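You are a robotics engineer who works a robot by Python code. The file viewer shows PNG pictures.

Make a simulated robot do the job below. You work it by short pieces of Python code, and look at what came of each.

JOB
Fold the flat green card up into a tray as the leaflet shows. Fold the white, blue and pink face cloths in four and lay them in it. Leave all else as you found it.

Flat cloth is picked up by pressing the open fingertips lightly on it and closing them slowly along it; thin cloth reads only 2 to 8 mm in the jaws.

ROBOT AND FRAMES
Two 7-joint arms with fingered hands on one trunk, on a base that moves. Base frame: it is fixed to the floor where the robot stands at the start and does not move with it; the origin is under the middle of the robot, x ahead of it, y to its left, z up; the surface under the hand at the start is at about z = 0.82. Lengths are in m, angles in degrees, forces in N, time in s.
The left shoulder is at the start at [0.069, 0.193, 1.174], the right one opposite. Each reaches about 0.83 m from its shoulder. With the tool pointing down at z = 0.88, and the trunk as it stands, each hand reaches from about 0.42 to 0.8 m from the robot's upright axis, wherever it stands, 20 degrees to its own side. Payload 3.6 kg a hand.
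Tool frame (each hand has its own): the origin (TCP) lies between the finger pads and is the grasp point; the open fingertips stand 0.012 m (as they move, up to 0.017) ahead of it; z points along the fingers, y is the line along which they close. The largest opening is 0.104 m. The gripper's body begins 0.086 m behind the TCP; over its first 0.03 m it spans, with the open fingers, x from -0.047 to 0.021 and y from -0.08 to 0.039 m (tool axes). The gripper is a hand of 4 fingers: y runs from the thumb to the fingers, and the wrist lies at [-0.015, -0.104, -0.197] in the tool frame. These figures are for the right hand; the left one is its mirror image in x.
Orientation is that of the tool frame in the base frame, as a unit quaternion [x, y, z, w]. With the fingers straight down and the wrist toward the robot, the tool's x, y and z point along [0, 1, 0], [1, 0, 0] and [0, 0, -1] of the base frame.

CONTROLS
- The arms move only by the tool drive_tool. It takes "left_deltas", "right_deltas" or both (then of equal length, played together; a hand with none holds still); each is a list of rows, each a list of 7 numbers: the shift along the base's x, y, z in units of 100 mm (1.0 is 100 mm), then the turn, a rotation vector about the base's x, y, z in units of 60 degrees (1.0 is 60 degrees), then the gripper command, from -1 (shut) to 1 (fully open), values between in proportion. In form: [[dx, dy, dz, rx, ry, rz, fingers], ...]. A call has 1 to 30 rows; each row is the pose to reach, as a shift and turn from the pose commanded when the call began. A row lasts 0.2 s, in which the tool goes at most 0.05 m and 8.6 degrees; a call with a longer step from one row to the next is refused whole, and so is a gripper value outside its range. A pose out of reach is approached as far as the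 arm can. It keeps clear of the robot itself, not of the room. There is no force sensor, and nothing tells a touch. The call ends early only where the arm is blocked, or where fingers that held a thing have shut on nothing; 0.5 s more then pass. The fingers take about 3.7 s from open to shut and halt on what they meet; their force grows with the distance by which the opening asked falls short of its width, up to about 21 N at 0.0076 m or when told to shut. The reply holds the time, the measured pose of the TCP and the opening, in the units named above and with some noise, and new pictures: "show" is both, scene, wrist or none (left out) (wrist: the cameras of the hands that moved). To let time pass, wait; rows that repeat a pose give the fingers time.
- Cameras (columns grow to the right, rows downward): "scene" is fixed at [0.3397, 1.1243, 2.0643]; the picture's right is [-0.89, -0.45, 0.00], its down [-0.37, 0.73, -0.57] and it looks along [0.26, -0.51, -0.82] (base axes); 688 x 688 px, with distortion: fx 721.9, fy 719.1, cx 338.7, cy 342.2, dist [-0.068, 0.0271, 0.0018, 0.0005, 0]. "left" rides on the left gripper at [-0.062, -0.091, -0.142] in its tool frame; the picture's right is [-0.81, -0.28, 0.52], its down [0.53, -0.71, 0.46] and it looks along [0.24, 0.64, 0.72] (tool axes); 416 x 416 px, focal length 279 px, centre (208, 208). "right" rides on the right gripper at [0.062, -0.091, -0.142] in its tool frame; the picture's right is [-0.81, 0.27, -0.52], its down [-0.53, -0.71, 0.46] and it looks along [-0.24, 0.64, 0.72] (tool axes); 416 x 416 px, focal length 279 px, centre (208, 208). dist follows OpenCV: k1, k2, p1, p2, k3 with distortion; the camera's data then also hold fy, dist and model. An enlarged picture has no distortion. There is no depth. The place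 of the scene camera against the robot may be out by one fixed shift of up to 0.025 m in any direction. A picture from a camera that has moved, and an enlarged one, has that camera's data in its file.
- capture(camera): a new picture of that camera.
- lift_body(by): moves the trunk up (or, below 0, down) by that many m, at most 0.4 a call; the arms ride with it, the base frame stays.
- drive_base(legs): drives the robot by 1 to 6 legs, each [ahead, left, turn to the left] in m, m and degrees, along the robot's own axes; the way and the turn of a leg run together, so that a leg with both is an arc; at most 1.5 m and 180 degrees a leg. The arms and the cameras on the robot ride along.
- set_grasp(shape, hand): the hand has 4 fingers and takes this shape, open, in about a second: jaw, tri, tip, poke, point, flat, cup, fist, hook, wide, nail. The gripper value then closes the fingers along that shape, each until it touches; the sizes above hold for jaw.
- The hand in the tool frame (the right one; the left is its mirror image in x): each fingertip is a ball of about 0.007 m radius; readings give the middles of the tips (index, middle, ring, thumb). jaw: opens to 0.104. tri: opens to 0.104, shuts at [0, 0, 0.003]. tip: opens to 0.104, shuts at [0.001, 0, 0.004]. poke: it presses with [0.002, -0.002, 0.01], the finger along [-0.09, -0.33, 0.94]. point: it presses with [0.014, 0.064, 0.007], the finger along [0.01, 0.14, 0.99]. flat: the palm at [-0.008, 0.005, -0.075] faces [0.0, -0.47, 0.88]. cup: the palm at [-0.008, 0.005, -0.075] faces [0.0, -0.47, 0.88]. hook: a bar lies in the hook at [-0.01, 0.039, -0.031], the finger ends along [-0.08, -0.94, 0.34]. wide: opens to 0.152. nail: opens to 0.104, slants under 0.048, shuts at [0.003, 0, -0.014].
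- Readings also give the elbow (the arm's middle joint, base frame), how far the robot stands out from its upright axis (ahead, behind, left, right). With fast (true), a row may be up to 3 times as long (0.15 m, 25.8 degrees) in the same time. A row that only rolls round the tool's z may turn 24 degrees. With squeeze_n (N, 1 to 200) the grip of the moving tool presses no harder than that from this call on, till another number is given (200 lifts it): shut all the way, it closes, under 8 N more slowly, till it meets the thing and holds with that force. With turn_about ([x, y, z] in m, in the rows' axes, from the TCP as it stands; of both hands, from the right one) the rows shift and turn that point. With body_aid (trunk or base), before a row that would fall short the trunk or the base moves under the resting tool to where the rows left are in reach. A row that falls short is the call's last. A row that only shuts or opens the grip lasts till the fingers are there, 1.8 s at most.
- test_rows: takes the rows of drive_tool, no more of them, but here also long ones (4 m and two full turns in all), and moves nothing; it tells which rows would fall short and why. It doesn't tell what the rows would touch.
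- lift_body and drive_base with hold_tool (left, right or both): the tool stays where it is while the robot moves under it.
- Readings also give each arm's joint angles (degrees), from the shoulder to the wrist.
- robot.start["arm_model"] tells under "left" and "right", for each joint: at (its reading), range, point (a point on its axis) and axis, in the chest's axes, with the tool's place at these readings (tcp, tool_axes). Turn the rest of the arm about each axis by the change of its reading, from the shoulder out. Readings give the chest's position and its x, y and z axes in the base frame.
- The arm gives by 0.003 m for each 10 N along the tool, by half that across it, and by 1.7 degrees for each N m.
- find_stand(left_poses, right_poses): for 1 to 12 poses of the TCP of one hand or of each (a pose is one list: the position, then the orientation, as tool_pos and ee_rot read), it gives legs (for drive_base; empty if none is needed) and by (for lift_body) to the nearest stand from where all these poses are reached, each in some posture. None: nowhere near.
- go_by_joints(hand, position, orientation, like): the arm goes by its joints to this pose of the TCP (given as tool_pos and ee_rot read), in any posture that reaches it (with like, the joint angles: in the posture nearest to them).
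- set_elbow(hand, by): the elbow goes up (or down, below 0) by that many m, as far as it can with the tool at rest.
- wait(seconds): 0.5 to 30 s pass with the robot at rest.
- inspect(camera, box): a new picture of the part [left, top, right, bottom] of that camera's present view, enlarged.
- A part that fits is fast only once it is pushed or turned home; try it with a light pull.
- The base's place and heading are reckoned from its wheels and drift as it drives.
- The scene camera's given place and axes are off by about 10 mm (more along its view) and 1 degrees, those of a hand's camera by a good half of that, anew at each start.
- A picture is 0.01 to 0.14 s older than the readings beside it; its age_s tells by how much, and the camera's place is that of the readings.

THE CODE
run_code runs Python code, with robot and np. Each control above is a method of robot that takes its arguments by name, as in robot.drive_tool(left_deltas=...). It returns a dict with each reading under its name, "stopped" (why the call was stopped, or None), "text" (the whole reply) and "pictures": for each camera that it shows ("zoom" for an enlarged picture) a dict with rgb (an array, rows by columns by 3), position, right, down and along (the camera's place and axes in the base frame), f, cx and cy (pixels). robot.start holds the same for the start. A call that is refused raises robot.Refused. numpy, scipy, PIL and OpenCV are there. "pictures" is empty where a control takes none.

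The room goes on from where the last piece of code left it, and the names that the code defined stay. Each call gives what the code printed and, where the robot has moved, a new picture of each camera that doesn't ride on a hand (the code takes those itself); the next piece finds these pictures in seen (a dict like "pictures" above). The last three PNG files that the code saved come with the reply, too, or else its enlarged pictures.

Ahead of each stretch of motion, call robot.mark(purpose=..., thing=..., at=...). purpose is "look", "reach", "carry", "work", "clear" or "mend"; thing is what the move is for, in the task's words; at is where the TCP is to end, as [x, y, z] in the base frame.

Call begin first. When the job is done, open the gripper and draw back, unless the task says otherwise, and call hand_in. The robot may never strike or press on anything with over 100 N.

Request:
begin()

```text
The code runs in /workdir/runs/start0.
time: 0.0
left_tool_pos: [0.2932, 0.479, 0.9767]
left_ee_rot: [0.708, 0.706, 0.0, 0.0]
left_width: 0.1036
left_shape: jaw
left_fingertips: [[-0.0065, 0.0583, 0.0031], [0.0102, 0.0587, 0.0045], [0.0279, 0.0601, 0.0007], [-0.0004, -0.0586, 0.0026]]
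left_joint angles: [-9.2, 45.7, 70.0, 126.1, 76.2, -90.0, -6.3]
left_elbow: [-0.042, 0.435, 1.009]
right_tool_pos: [0.4962, -0.1054, 0.9441]
right_ee_rot: [0.707, 0.707, 0.0, 0.0]
right_width: 0.1036
right_shape: jaw
right_fingertips: [[0.0059, 0.0581, 0.0029], [-0.0106, 0.0596, 0.0044], [-0.0282, 0.0587, 0.0003], [-0.0005, -0.0591, 0.0023]]
right_joint angles: [83.9, 39.9, -57.5, 124.4, 37.5, -97.7, 64.8]
right_elbow: [0.29, -0.374, 1.045]
trunk travel left (down, up): [-0.407, 0.129]
robot x, y, heading: [-0.0031, -0.0013, -0.0]
stands out: [0.57, 0.26, 0.55, 0.45]
chest position: [0.0515, 0.0, 1.183]
chest axes: [[0.8855, 0.0, -0.4647], [0.0, 1.0, 0.0], [0.4647, 0.0, 0.8855]]
at 0 s; pictures: scene
```

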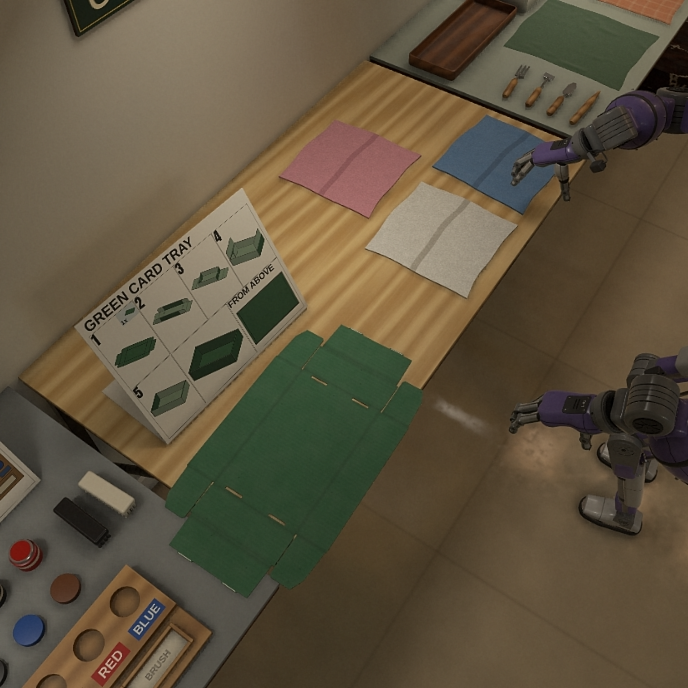

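```python
import json
print(robot.start.keys())
for k,v in robot.start.items():
    if k not in('pictures','text'): print(k, v)
from PIL import Image
def save(p,name): Image.fromarray(p['rgb']).save(name)
r=robot.inspect(camera='scene',box=[70,180,320,450]); save(r['pictures']['zoom'],'leaf.png')
r=robot.inspect(camera='scene',box=[150,315,440,605]); save(r['pictures']['zoom'],'card.png')
print({k:v for k,v in r['pictures']['zoom'].items() if k!='rgb'}, r['pictures']['zoom']['rgb'].shape)
```

```text
dict_keys(['stopped', 'text', 'time', 'left_tool_pos', 'left_ee_rot', 'left_width', 'left_shape', 'left_fingertips', 'left_joint angles', 'left_elbow', 'right_tool_pos', 'right_ee_rot', 'right_width', 'right_shape', 'right_fingertips', 'right_joint angles', 'right_elbow', 'trunk travel left (down, up)', 'robot x, y, heading', 'stands out', 'chest position', 'chest axes', 'pictures', 'arm_model'])
stopped None
time 0.0
left_tool_pos [0.2932, 0.479, 0.9767]
left_ee_rot [0.708, 0.706, 0.0, 0.0]
left_width 0.1036
left_shape jaw
left_fingertips [[-0.0065, 0.0583, 0.0031], [0.0102, 0.0587, 0.0045], [0.0279, 0.0601, 0.0007], [-0.0004, -0.0586, 0.0026]]
left_joint angles [-9.2, 45.7, 70.0, 126.1, 76.2, -90.0, -6.3]
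left_elbow [-0.042, 0.435, 1.009]
right_tool_pos [0.4962, -0.1054, 0.9441]
right_ee_rot [0.707, 0.707, 0.0, 0.0]
right_width 0.1036
right_shape jaw
right_fingertips [[0.0059, 0.0581, 0.0029], [-0.0106, 0.0596, 0.0044], [-0.0282, 0.0587, 0.0003], [-0.0005, -0.0591, 0.0023]]
right_joint angles [83.9, 39.9, -57.5, 124.4, 37.5, -97.7, 64.8]
right_elbow [0.29, -0.374, 1.045]
trunk travel left (down, up) [-0.407, 0.129]
robot x, y, heading [-0.0031, -0.0013, -0.0]
stands out [0.57, 0.26, 0.55, 0.45]
chest position [0.0515, 0.0, 1.183]
chest axes [[0.8855, 0.0, -0.4647], [0.0, 1.0, 0.0], [0.4647, 0.0, 0.8855]]
arm_model {'left': {'at': [-9.19, 45.75, 69.98, 126.09, 76.22, -89.99, -6.28], 'range': [[-66.0, 170.0], [-23.0, 147.0], [-147.0, 147.0], [2.0, 144.0], [-164.0, 164.0], [-115.0, 115.0], [-172.0, 172.0]], 'point': [[0.02, 0.1246, 0.0], [0.02, 0.1926, 0.0], [0.0096, 0.2597, -0.0645], [-0.0018, 0.4352, -0.1971], [0.0425, 0.4733, -0.1201], [0.1258, 0.4944, 0.0559], [0.1755, 0.4943, 0.0323]], 'axis': [[0.0, -1.0, 0.0], [0.9872, 0.0, -0.1596], [0.1114, -0.7163, 0.6889], [0.8883, -0.2389, -0.3921], [-0.4256, -0.1078, -0.8985], [0.0441, -0.9942, 0.0984], [-0.904, 0.0022, 0.4276]], 'slides': [False, False, False, False, False, False, False], 'tcp': [0.3099, 0.479, -0.0703], 'tool_axes': [[0.0027, 1.0, 0.0004], [0.8855, -0.0026, 0.4646], [0.4646, -0.0009, -0.8855]]}, 'right': {'at': [83.95, 39.88, -57.5, 124.41, 37.51, -97.71, 64.77], 'range': [[-66.0, 170.0], [-23.0, 147.0], [-147.0, 147.0], [2.0, 144.0], [-164.0, 164.0], [-115.0, 115.0], [-172.0, 172.0]], 'point': [[0.02, -0.1246, 0.0], [0.02, -0.1926, 0.0], [0.0914, -0.2526, -0.0076], [0.2754, -0.3738, -0.0113], [0.309, -0.296, 0.0351], [0.3206, -0.1205, 0.1212], [0.3704, -0.1204, 0.0977]], 'axis': [[0.0, -1.0, 0.0], [-0.1054, 0.0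, -0.9944], [0.7631, -0.6412, -0.0809], [-0.2537, -0.4123, 0.875], [0.0593, 0.8963, 0.4396], [0.3866, -0.4266, 0.8177], [0.9041, 0.0001, -0.4274]], 'slides': [False, False, False, False, False, False, False], 'tcp': [0.5048, -0.1054, -0.0049], 'tool_axes': [[0.0001, 1.0, 0.0004], [0.8854, -0.0003, 0.4648], [0.4648, 0.0003, -0.8854]]}}
{'position': array([0.3397, 1.1243, 2.0643]), 'right': array([-0.8922, -0.4516,  0.    ]), 'down': array([-0.3715,  0.734 , -0.5685]), 'along': array([ 0.2568, -0.5072, -0.8227]), 'f': 1687.8, 'cx': 447.8, 'cy': 64.4, 'age_s': 0.025} (688, 688, 3)
at 0 s; pictures: leaf.png, card.png
```

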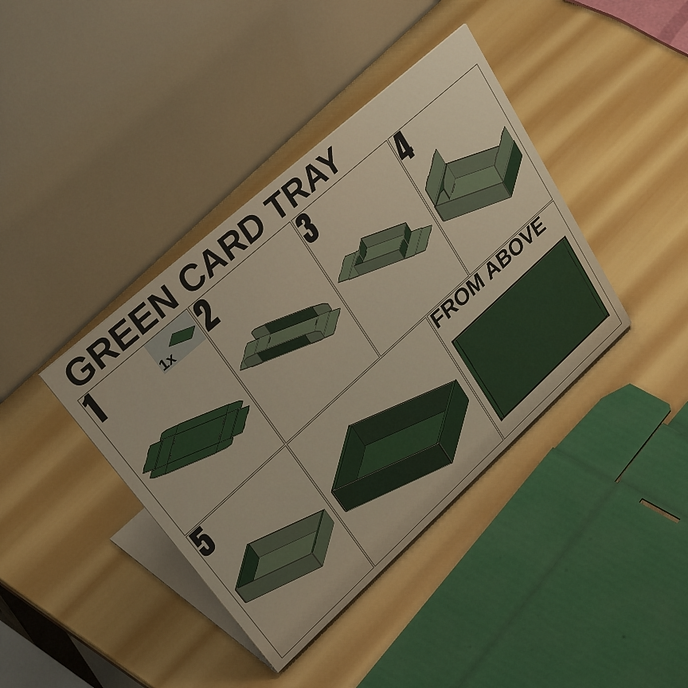

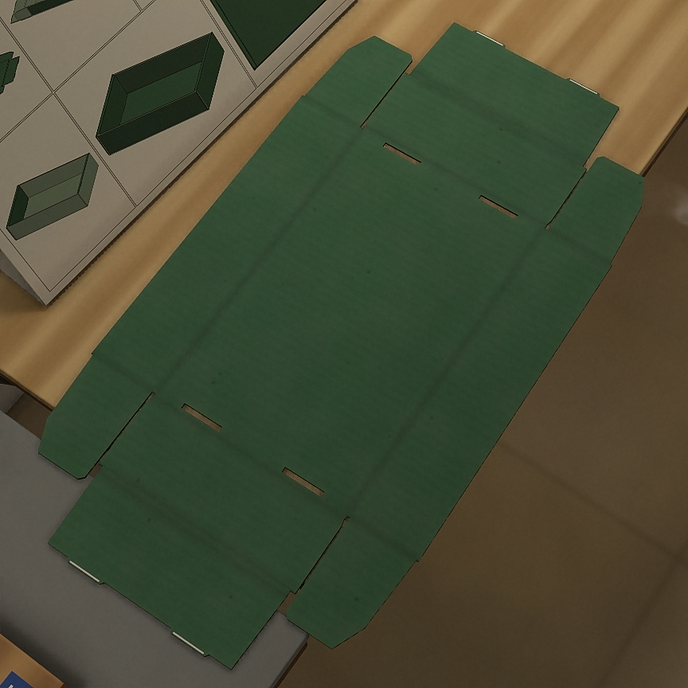

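```python
ims=[]
boxes=[[105,320,175,390],[140,280,210,350],[178,242,248,312],[212,212,282,282],[135,365,205,435],[178,315,258,395]]
for b in boxes:
    r=robot.inspect(camera='scene',box=b); ims.append(r['pictures']['zoom']['rgb'])
print([i.shape for i in ims])
def enh(a,g=1.6): return (255*np.clip(a/255*1.4,0,1)**(1/g)).astype(np.uint8)
Image.fromarray(enh(np.hstack(ims[:2]))).save('a.png')
Image.fromarray(enh(np.hstack(ims[2:4]))).save('b.png')
Image.fromarray(enh(np.hstack(ims[4:6]))).save('c.png')
```

```text
[(688, 688, 3), (688, 688, 3), (688, 688, 3), (688, 688, 3), (688, 688, 3), (688, 688, 3)]
at 0 s; pictures: a.png, b.png, c.png
```

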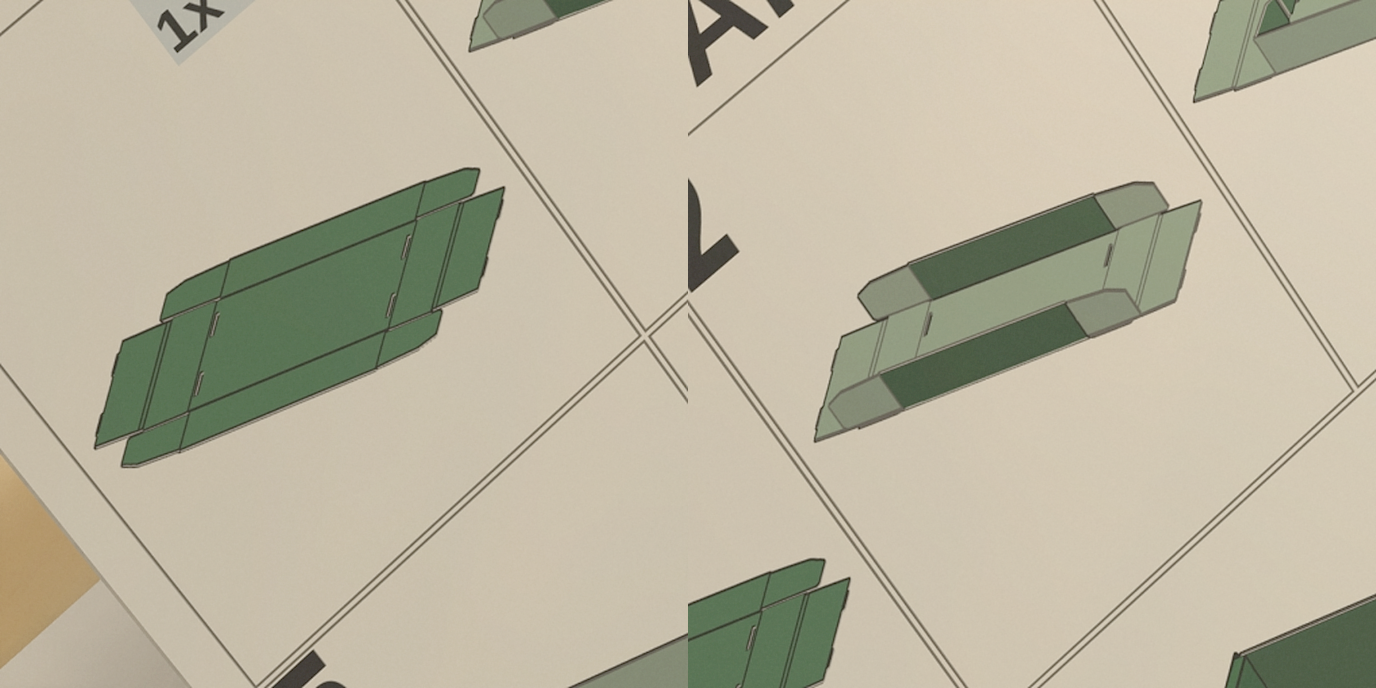

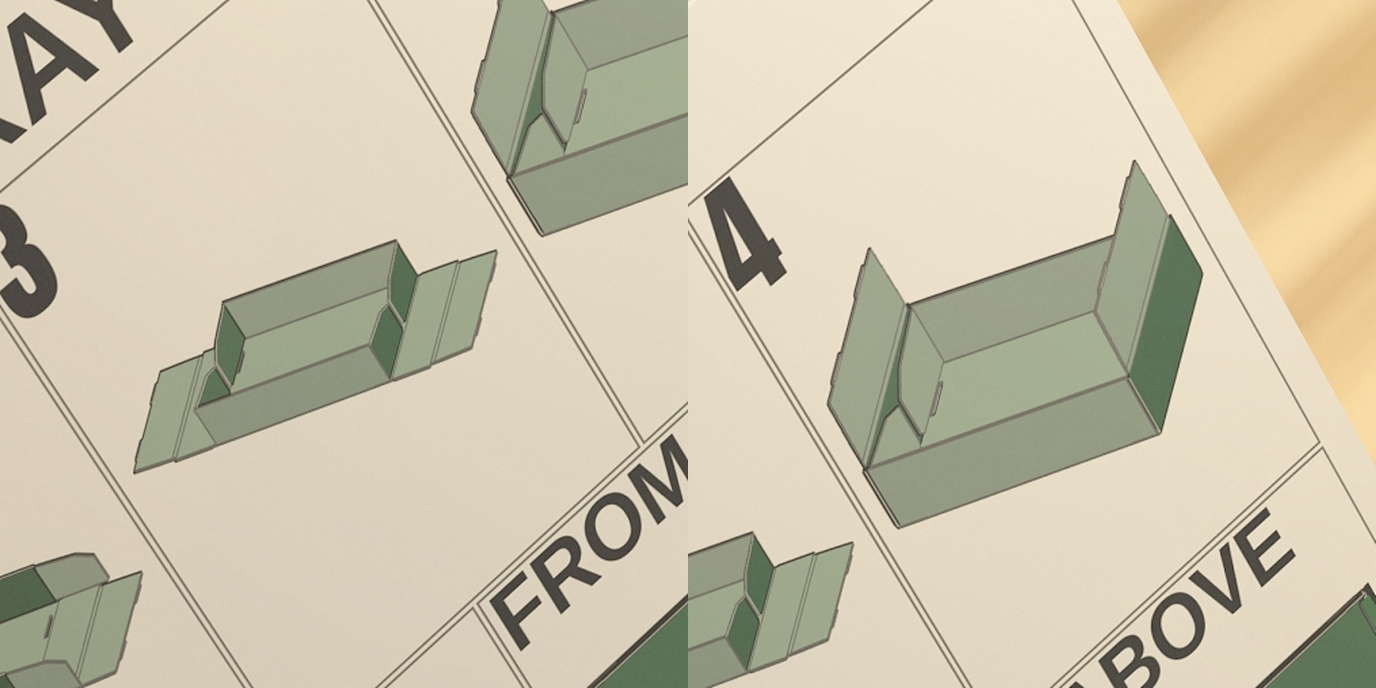

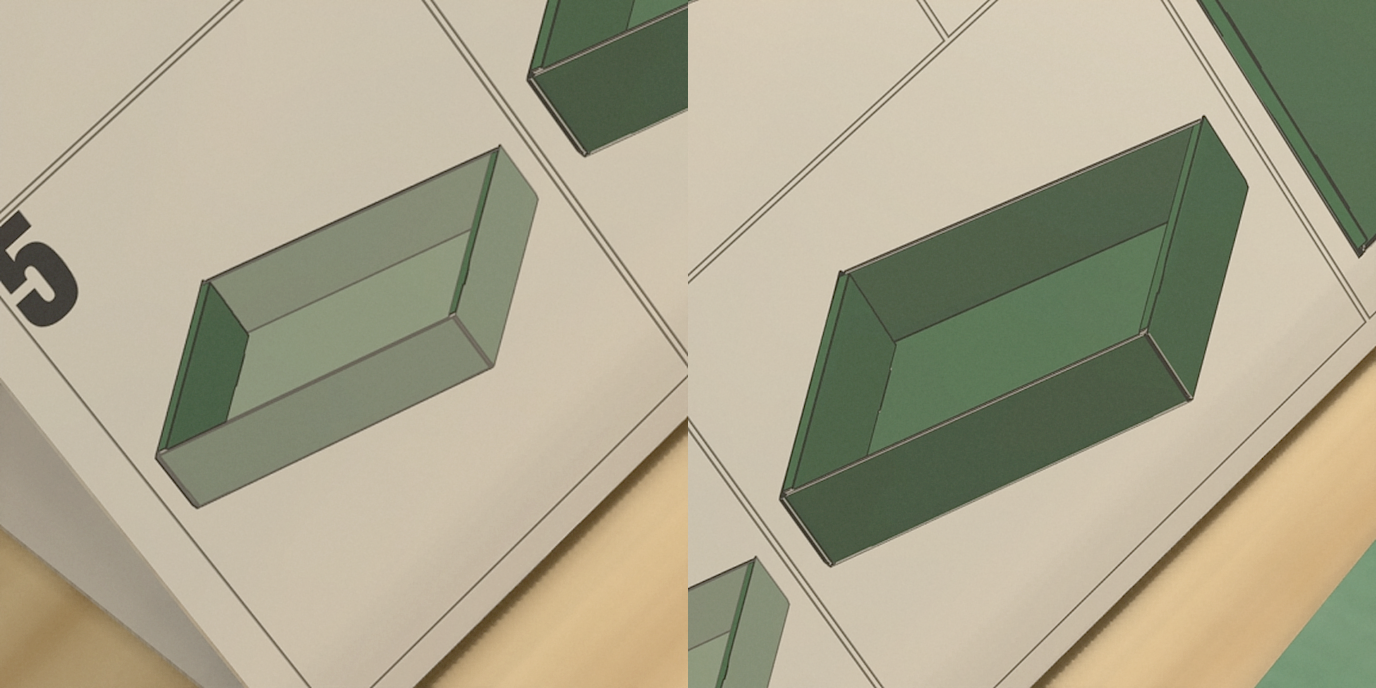

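```python
import cv2
from scipy.spatial.transform import Rotation as Rot
def proj(p,P):
    P=np.asarray(P,float); d=P-p['position']
    x=d@p['right']; y=d@p['down']; z=d@p['along']
    u=x/z; v=y/z
    if 'dist' in p and p['dist'] is not None:
        k1,k2,p1,p2,k3=p['dist']; r2=u*u+v*v; s=1+k1*r2+k2*r2**2+k3*r2**3
        u,v=u*s+2*p1*u*v+p2*(r2+2*u*u), v*s+p1*(r2+2*v*v)+2*p2*u*v
    return np.stack([p['cx']+p['f']*u, p['cy']+p.get('fy',p['f'])*v],-1)
def ray(p,uv):
    u=(uv[0]-p['cx'])/p['f']; v=(uv[1]-p['cy'])/p.get('fy',p['f'])
    if 'dist' in p and p['dist'] is not None:
        q=cv2.undistortPoints(np.array([[[u,v]]],float),np.eye(3),np.array(p['dist'],float))[0,0]; u,v=q
    d=p['right']*u+p['down']*v+p['along']; return d/np.linalg.norm(d)
def hit(p,uv,z=0.82):
    d=ray(p,uv); return p['position']+d*(z-p['position'][2])/d[2]
def topview(p,x0,x1,y0,y1,z=0.82,s=1000,grid=0.05,gam=1.5):
    # up = +x, left = +y
    xs=np.arange(x1,x0,-1/s); ys=np.arange(y1,y0,-1/s)
    X,Y=np.meshgrid(xs,ys,indexing='ij'); P=np.stack([X,Y,np.full_like(X,z)],-1)
    uv=proj(p,P).astype(np.float32)
    im=cv2.remap(p['rgb'],uv[...,0],uv[...,1],cv2.INTER_CUBIC)
    im=(255*(im/255)**(1/gam)).astype(np.uint8)
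    if grid:
        for x in np.arange(np.ceil(x0/grid)*grid,x1,grid):
            r_=int(round((x1-x)*s)); cv2.line(im,(0,r_),(12,r_),(255,255,0),1); cv2.putText(im,'%.2f'%x,(14,r_+4),0,0.4,(255,255,0),1)
            for y in np.arange(np.ceil(y0/grid)*grid,y1,grid):
                cv2.circle(im,(int(round((y1-y)*s)),r_),1,(255,0,0),-1)
        for y in np.arange(np.ceil(y0/grid)*grid,y1,grid):
            c=int(round((y1-y)*s)); cv2.line(im,(c,0),(c,12),(255,255,0),1); cv2.putText(im,'%.2f'%y,(c-15,24),0,0.4,(255,255,0),1)
    return im
sc=robot.capture(camera='scene')['pictures']['scene']
print({k:v for k,v in sc.items() if k!='rgb'})
Image.fromarray(topview(sc,0.2,1.2,-0.6,1.1,s=800,grid=0.1)).save('top.png')
zc=robot.inspect(camera='scene',box=[150,315,440,605])['pictures']['zoom']
Image.fromarray(topview(zc,0.38,0.9,0.25,1.0,s=1600)).save('topc.png')
l=robot.capture(camera='left')['pictures']['left']; r=robot.capture(camera='right')['pictures']['right']
Image.fromarray(np.hstack([l['rgb'],r['rgb']])).resize((1664,832)).save('w.png')
```

```text
{'position': array([0.3397, 1.1243, 2.0643]), 'right': array([-0.8922, -0.4516,  0.    ]), 'down': array([-0.3715,  0.734 , -0.5685]), 'along': array([ 0.2568, -0.5072, -0.8227]), 'f': 721.9, 'cx': 338.7, 'cy': 342.2, 'fy': 719.1, 'dist': array([-0.068 ,  0.0271,  0.0018,  0.0005,  0.    ]), 'model': 'radial', 'age_s': 0.025}
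at 0 s; pictures: top.png, topc.png, w.png
```

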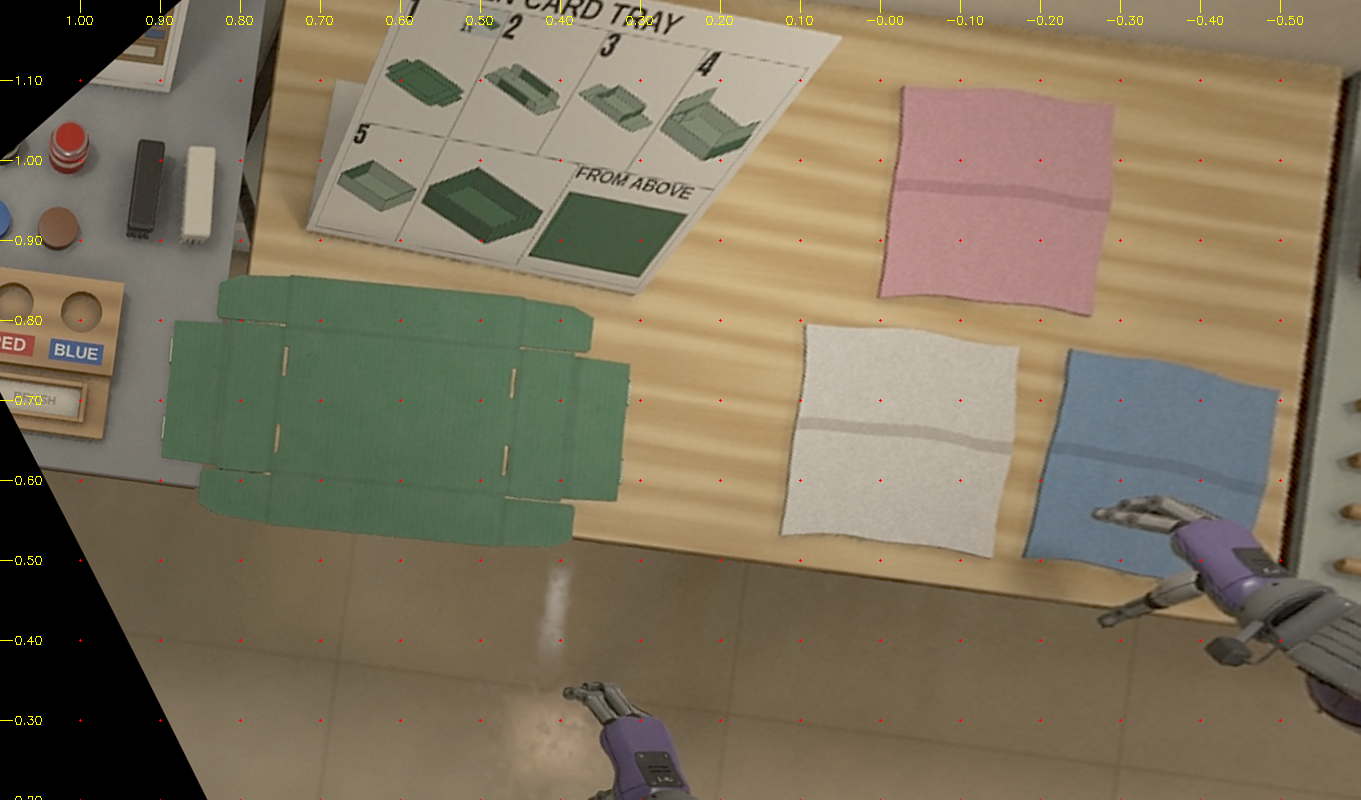

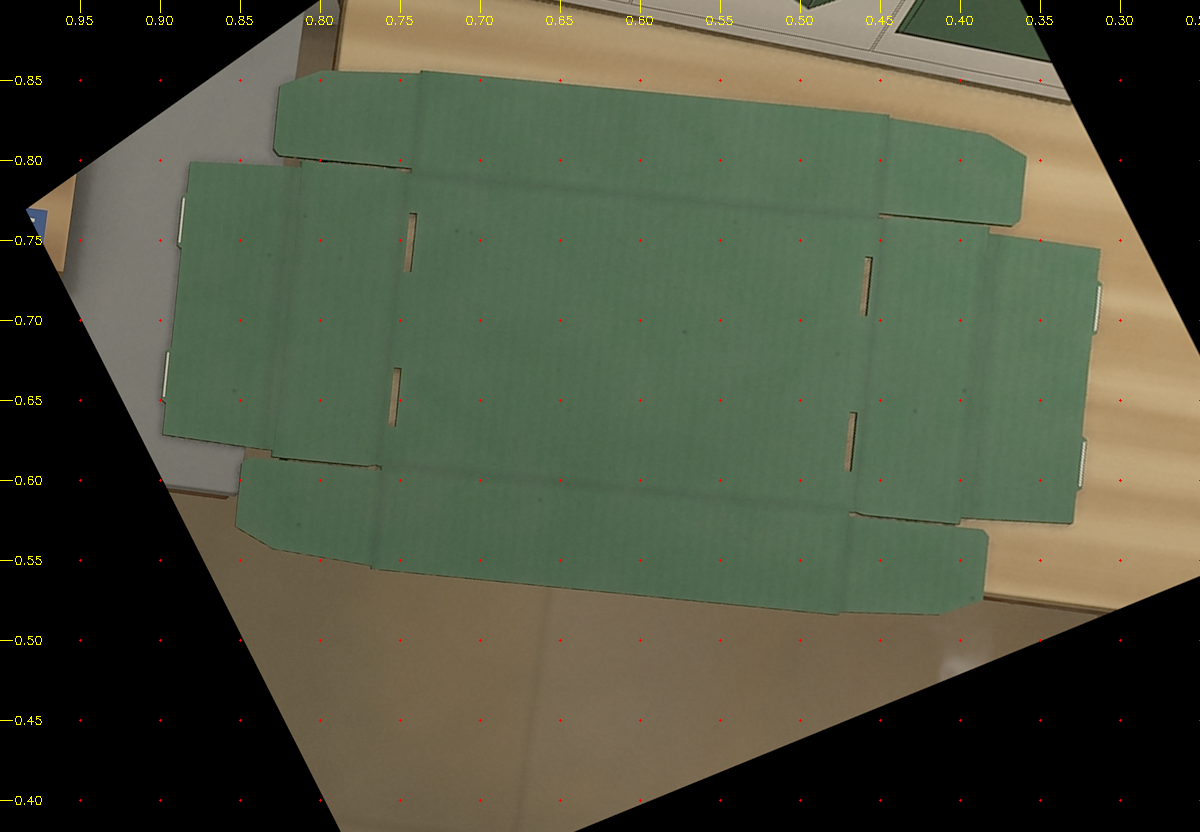

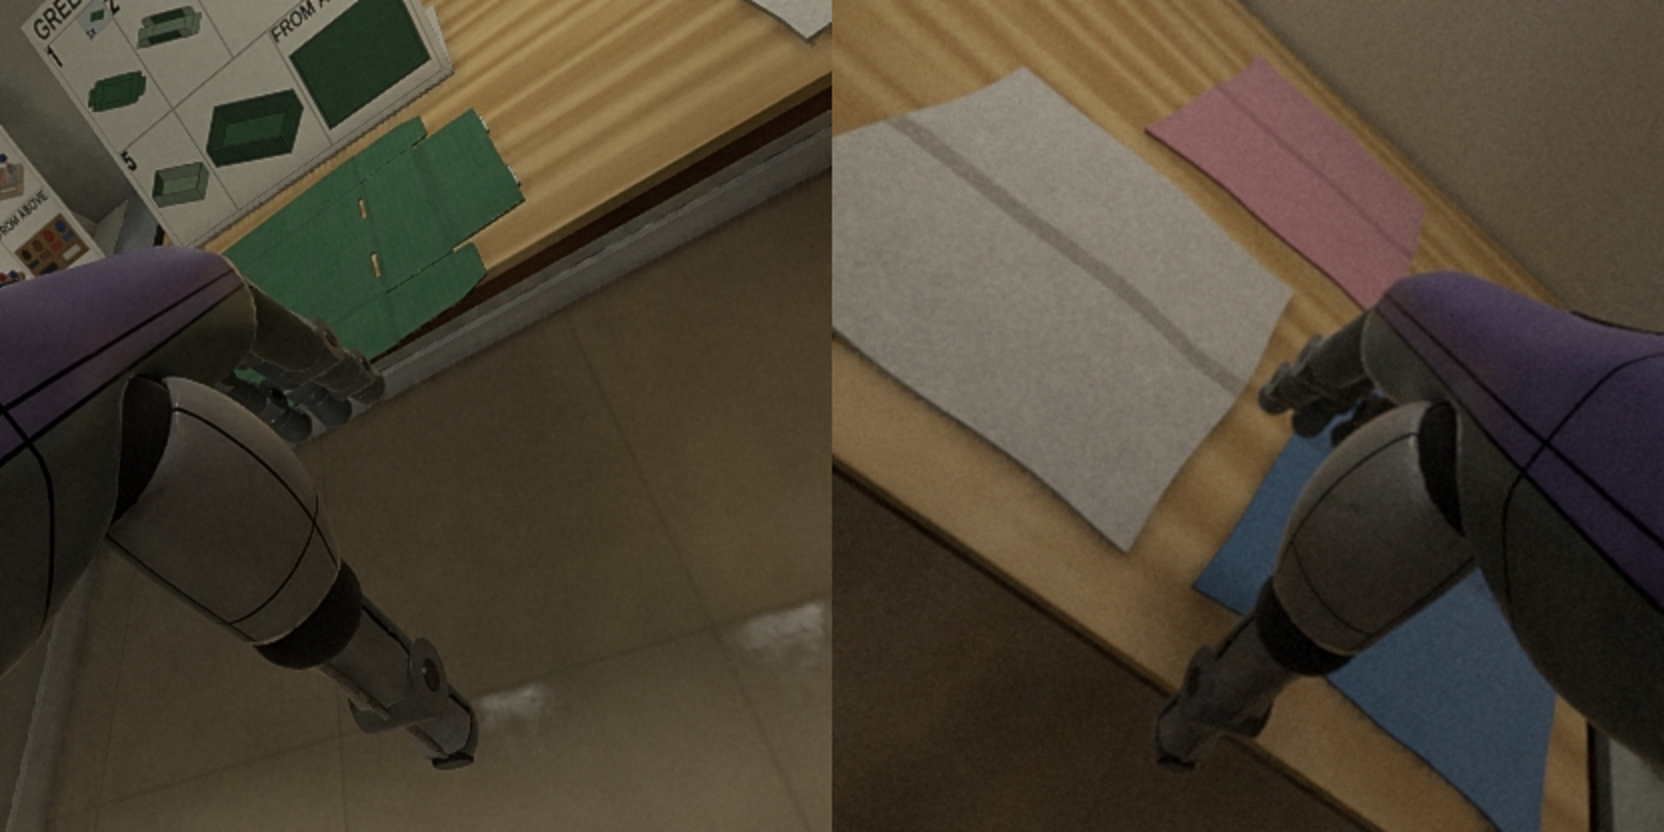

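```python
def zoom(cam,box): return robot.inspect(camera=cam,box=[int(b) for b in box])['pictures']['zoom']
Z={}
Z['a']=zoom('scene',[155,455,270,570]); Z['b']=zoom('scene',[215,495,330,610])
Z['c']=zoom('scene',[270,310,385,425]); Z['d']=zoom('scene',[325,335,440,450])
Z['l']=zoom('left',[130,40,280,190])
Image.fromarray(enh(np.hstack([Z['a']['rgb'],Z['b']['rgb']]))).save('a.png')
Image.fromarray(enh(np.hstack([Z['c']['rgb'],Z['d']['rgb']]))).save('b.png')
Image.fromarray(enh(Z['l']['rgb'])).resize((1000,1000),Image.BICUBIC).save('c.png'); print(Z['l']['rgb'].shape)
```

```text
(416, 416, 3)
at 0 s; pictures: a.png, b.png, c.png
```

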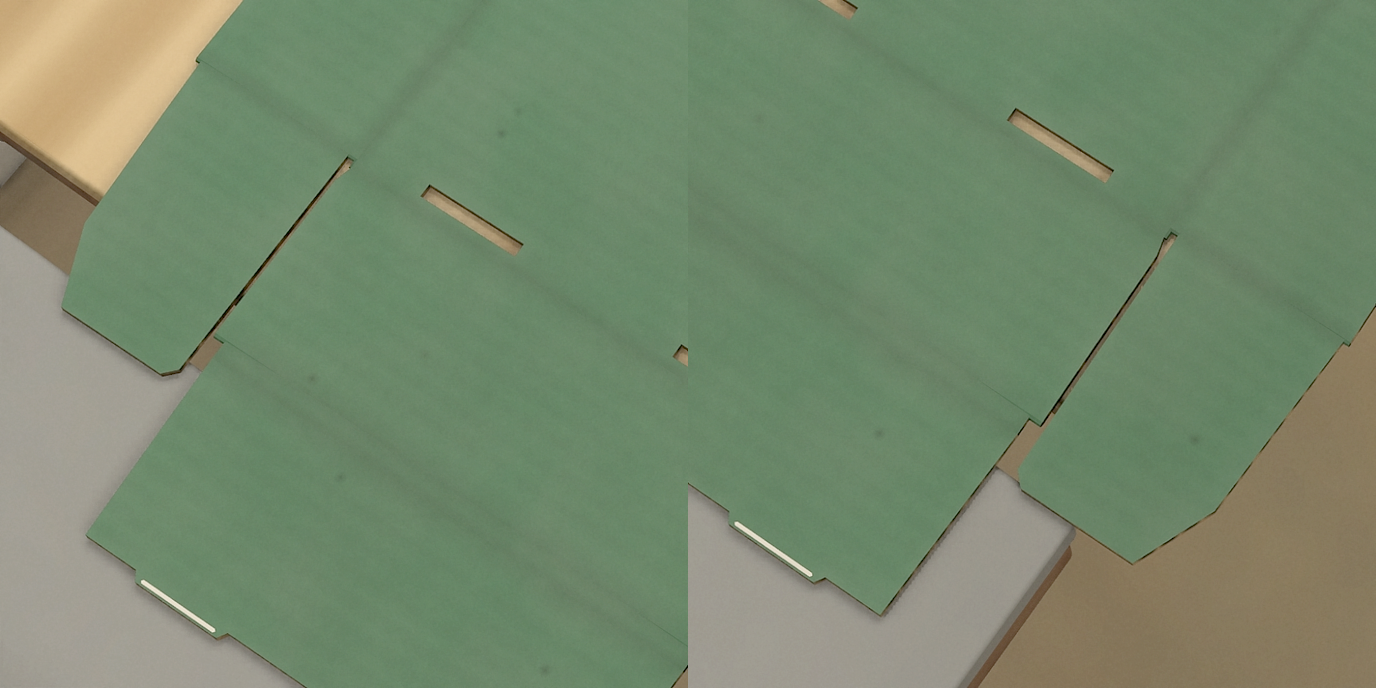

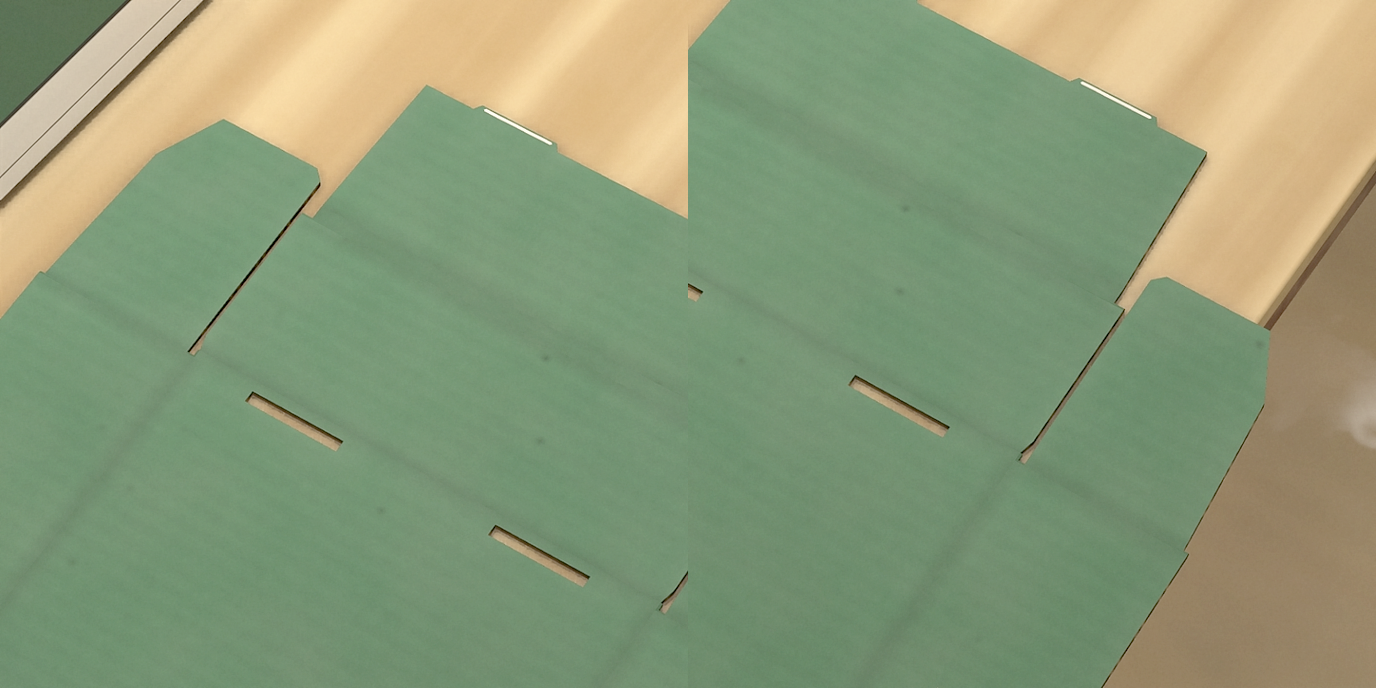

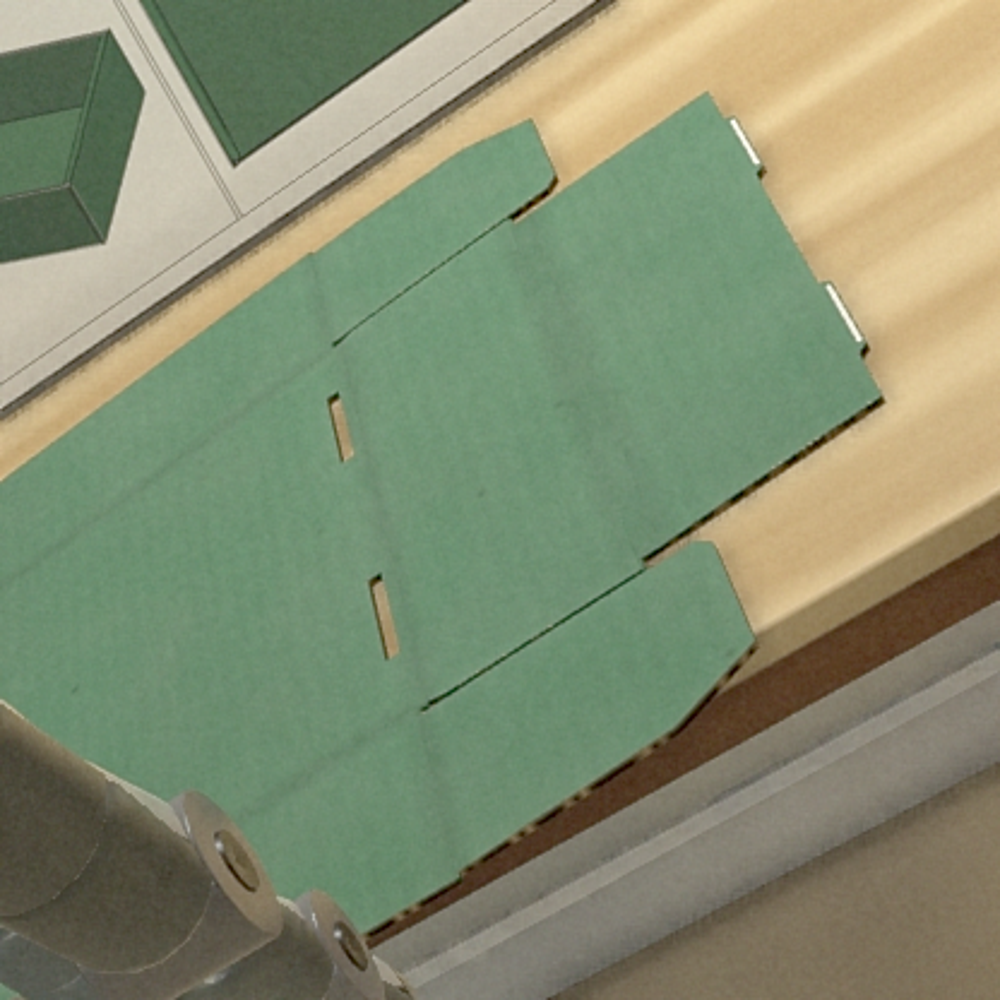

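```python
S0=robot.start
def pose(rd,h):
    return np.array(rd[h+'_tool_pos'],float), Rot.from_quat(rd[h+'_ee_rot']).as_matrix()
def tips(rd,h):
    p,R=pose(rd,h); return p+np.array(rd[h+'_fingertips'])@R.T
def mark_pts(p,P,col=(255,0,0),gam=True,r=3):
    im=enh(p['rgb']).copy() if gam else p['rgb'].copy()
    for q in proj(p,np.atleast_2d(P)):
        cv2.circle(im,(int(round(q[0])),int(round(q[1]))),r,col,1)
    return im
Z['rh']=zoom('scene',[500,105,615,220]); Z['lh']=zoom('scene',[500,355,615,470])
a=mark_pts(Z['rh'],tips(S0,'right')); b=mark_pts(Z['lh'],tips(S0,'left'))
Image.fromarray(np.hstack([a,b])).save('a.png')
Z['rt']=zoom('right',[140,170,290,400-80]);Z['rt2']=zoom('right',[130,300,230,400])
Z['lt']=zoom('left',[100,120,220,240]);Z['lt2']=zoom('left',[165,300,265,400])
Image.fromarray(np.vstack([np.hstack([mark_pts(Z['rt'],tips(S0,'right')),mark_pts(Z['rt2'],tips(S0,'right'))]),np.hstack([mark_pts(Z['lt'],tips(S0,'left')),mark_pts(Z['lt2'],tips(S0,'left'))])])).resize((1248,1248),Image.BICUBIC).save('b.png')
print(S0['text'][:200])
```

```text
time: 0.0
left_tool_pos: [0.2932, 0.479, 0.9767]
left_ee_rot: [0.708, 0.706, 0.0, 0.0]
left_width: 0.1036
left_shape: jaw
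left_fingertips: [[-0.0065, 0.0583, 0.0031], [0.0102, 0.0587, 0.0045], [0.0279
at 0 s; pictures: a.png, b.png
```

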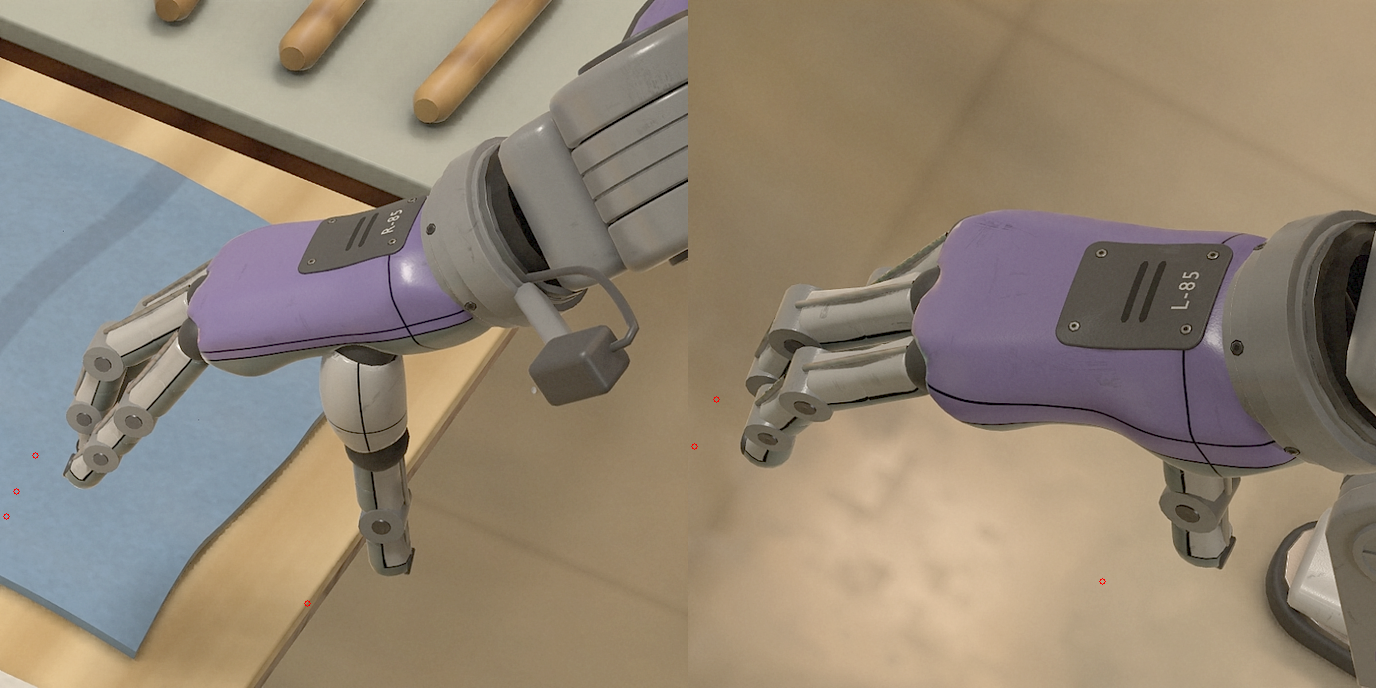

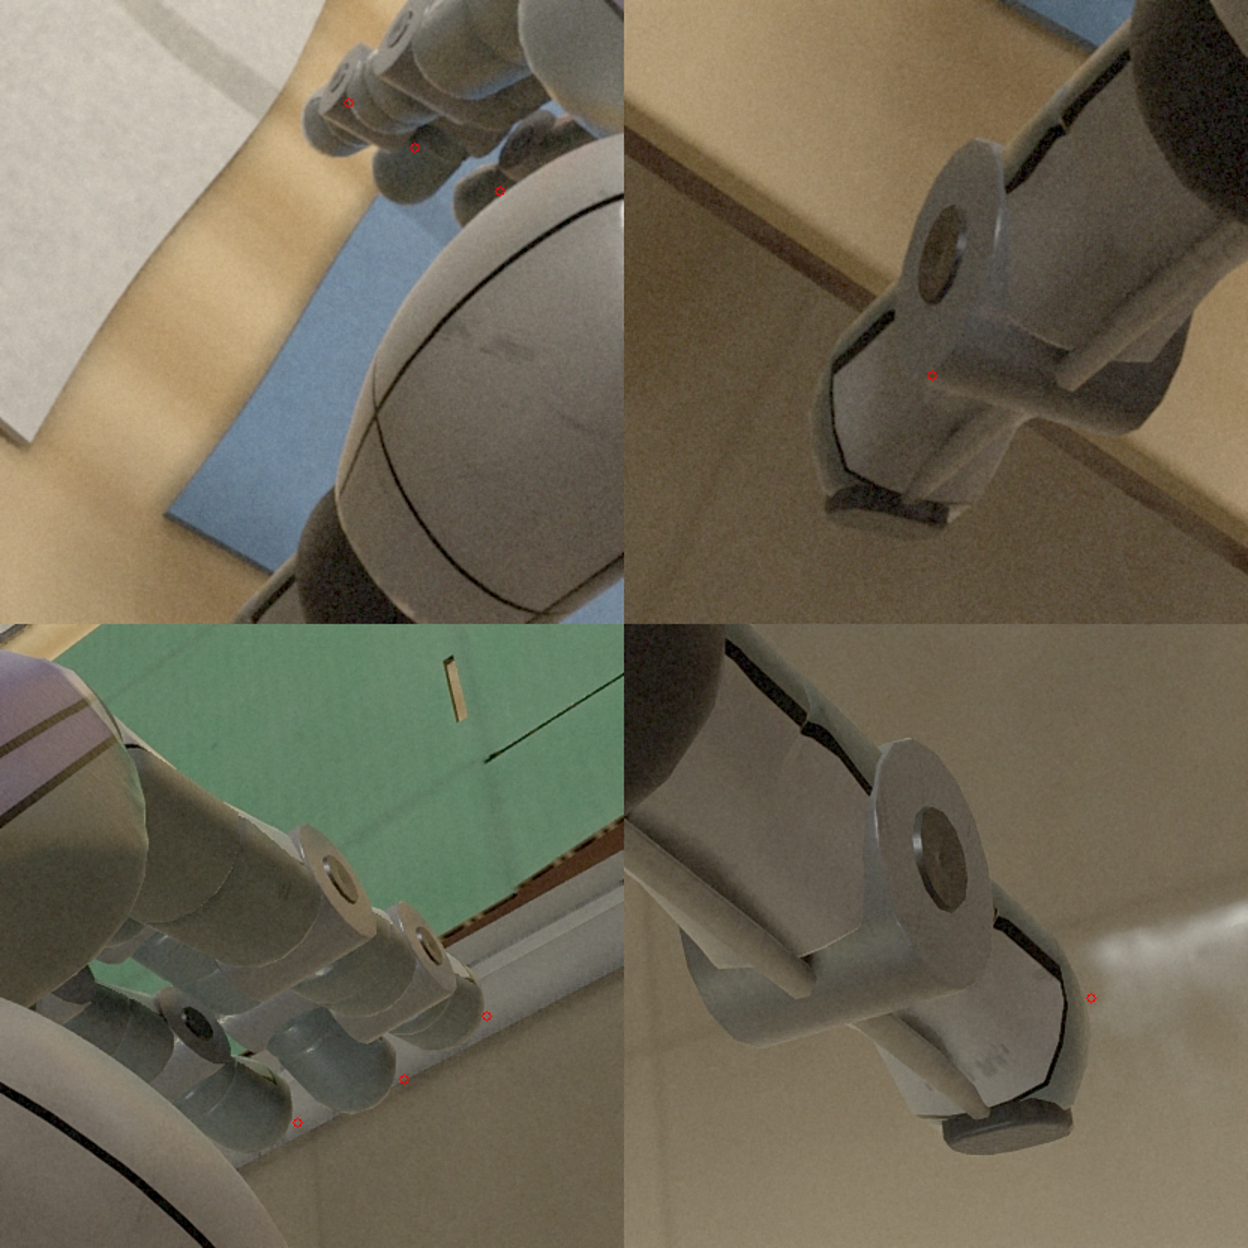

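```python
Z['w']=zoom('scene',[360,160,525,325]); Z['p']=zoom('scene',[270,90,430,250]); Z['bl']=zoom('scene',[425,95,565,235])
Image.fromarray(enh(np.hstack([Z['w']['rgb'],Z['p']['rgb']]))).save('a.png')
Z['r1']=zoom('right',[70,10,310,250]); Z['r2']=zoom('right',[110,170,250,310])
Image.fromarray(enh(np.hstack([Z['r1']['rgb'],Z['r2']['rgb']]))).resize((1664,832),Image.BICUBIC).save('b.png')
Z['lf']=zoom('scene',[70,180,320,450]); Z['l2']=zoom('left',[0,0,240,240])
Image.fromarray(enh(np.hstack([Z['bl']['rgb'],np.array(Image.fromarray(Z['l2']['rgb']).resize((688,688),Image.BICUBIC))]))).save('c.png')
```

```text
at 0 s; pictures: a.png, b.png, c.png
```

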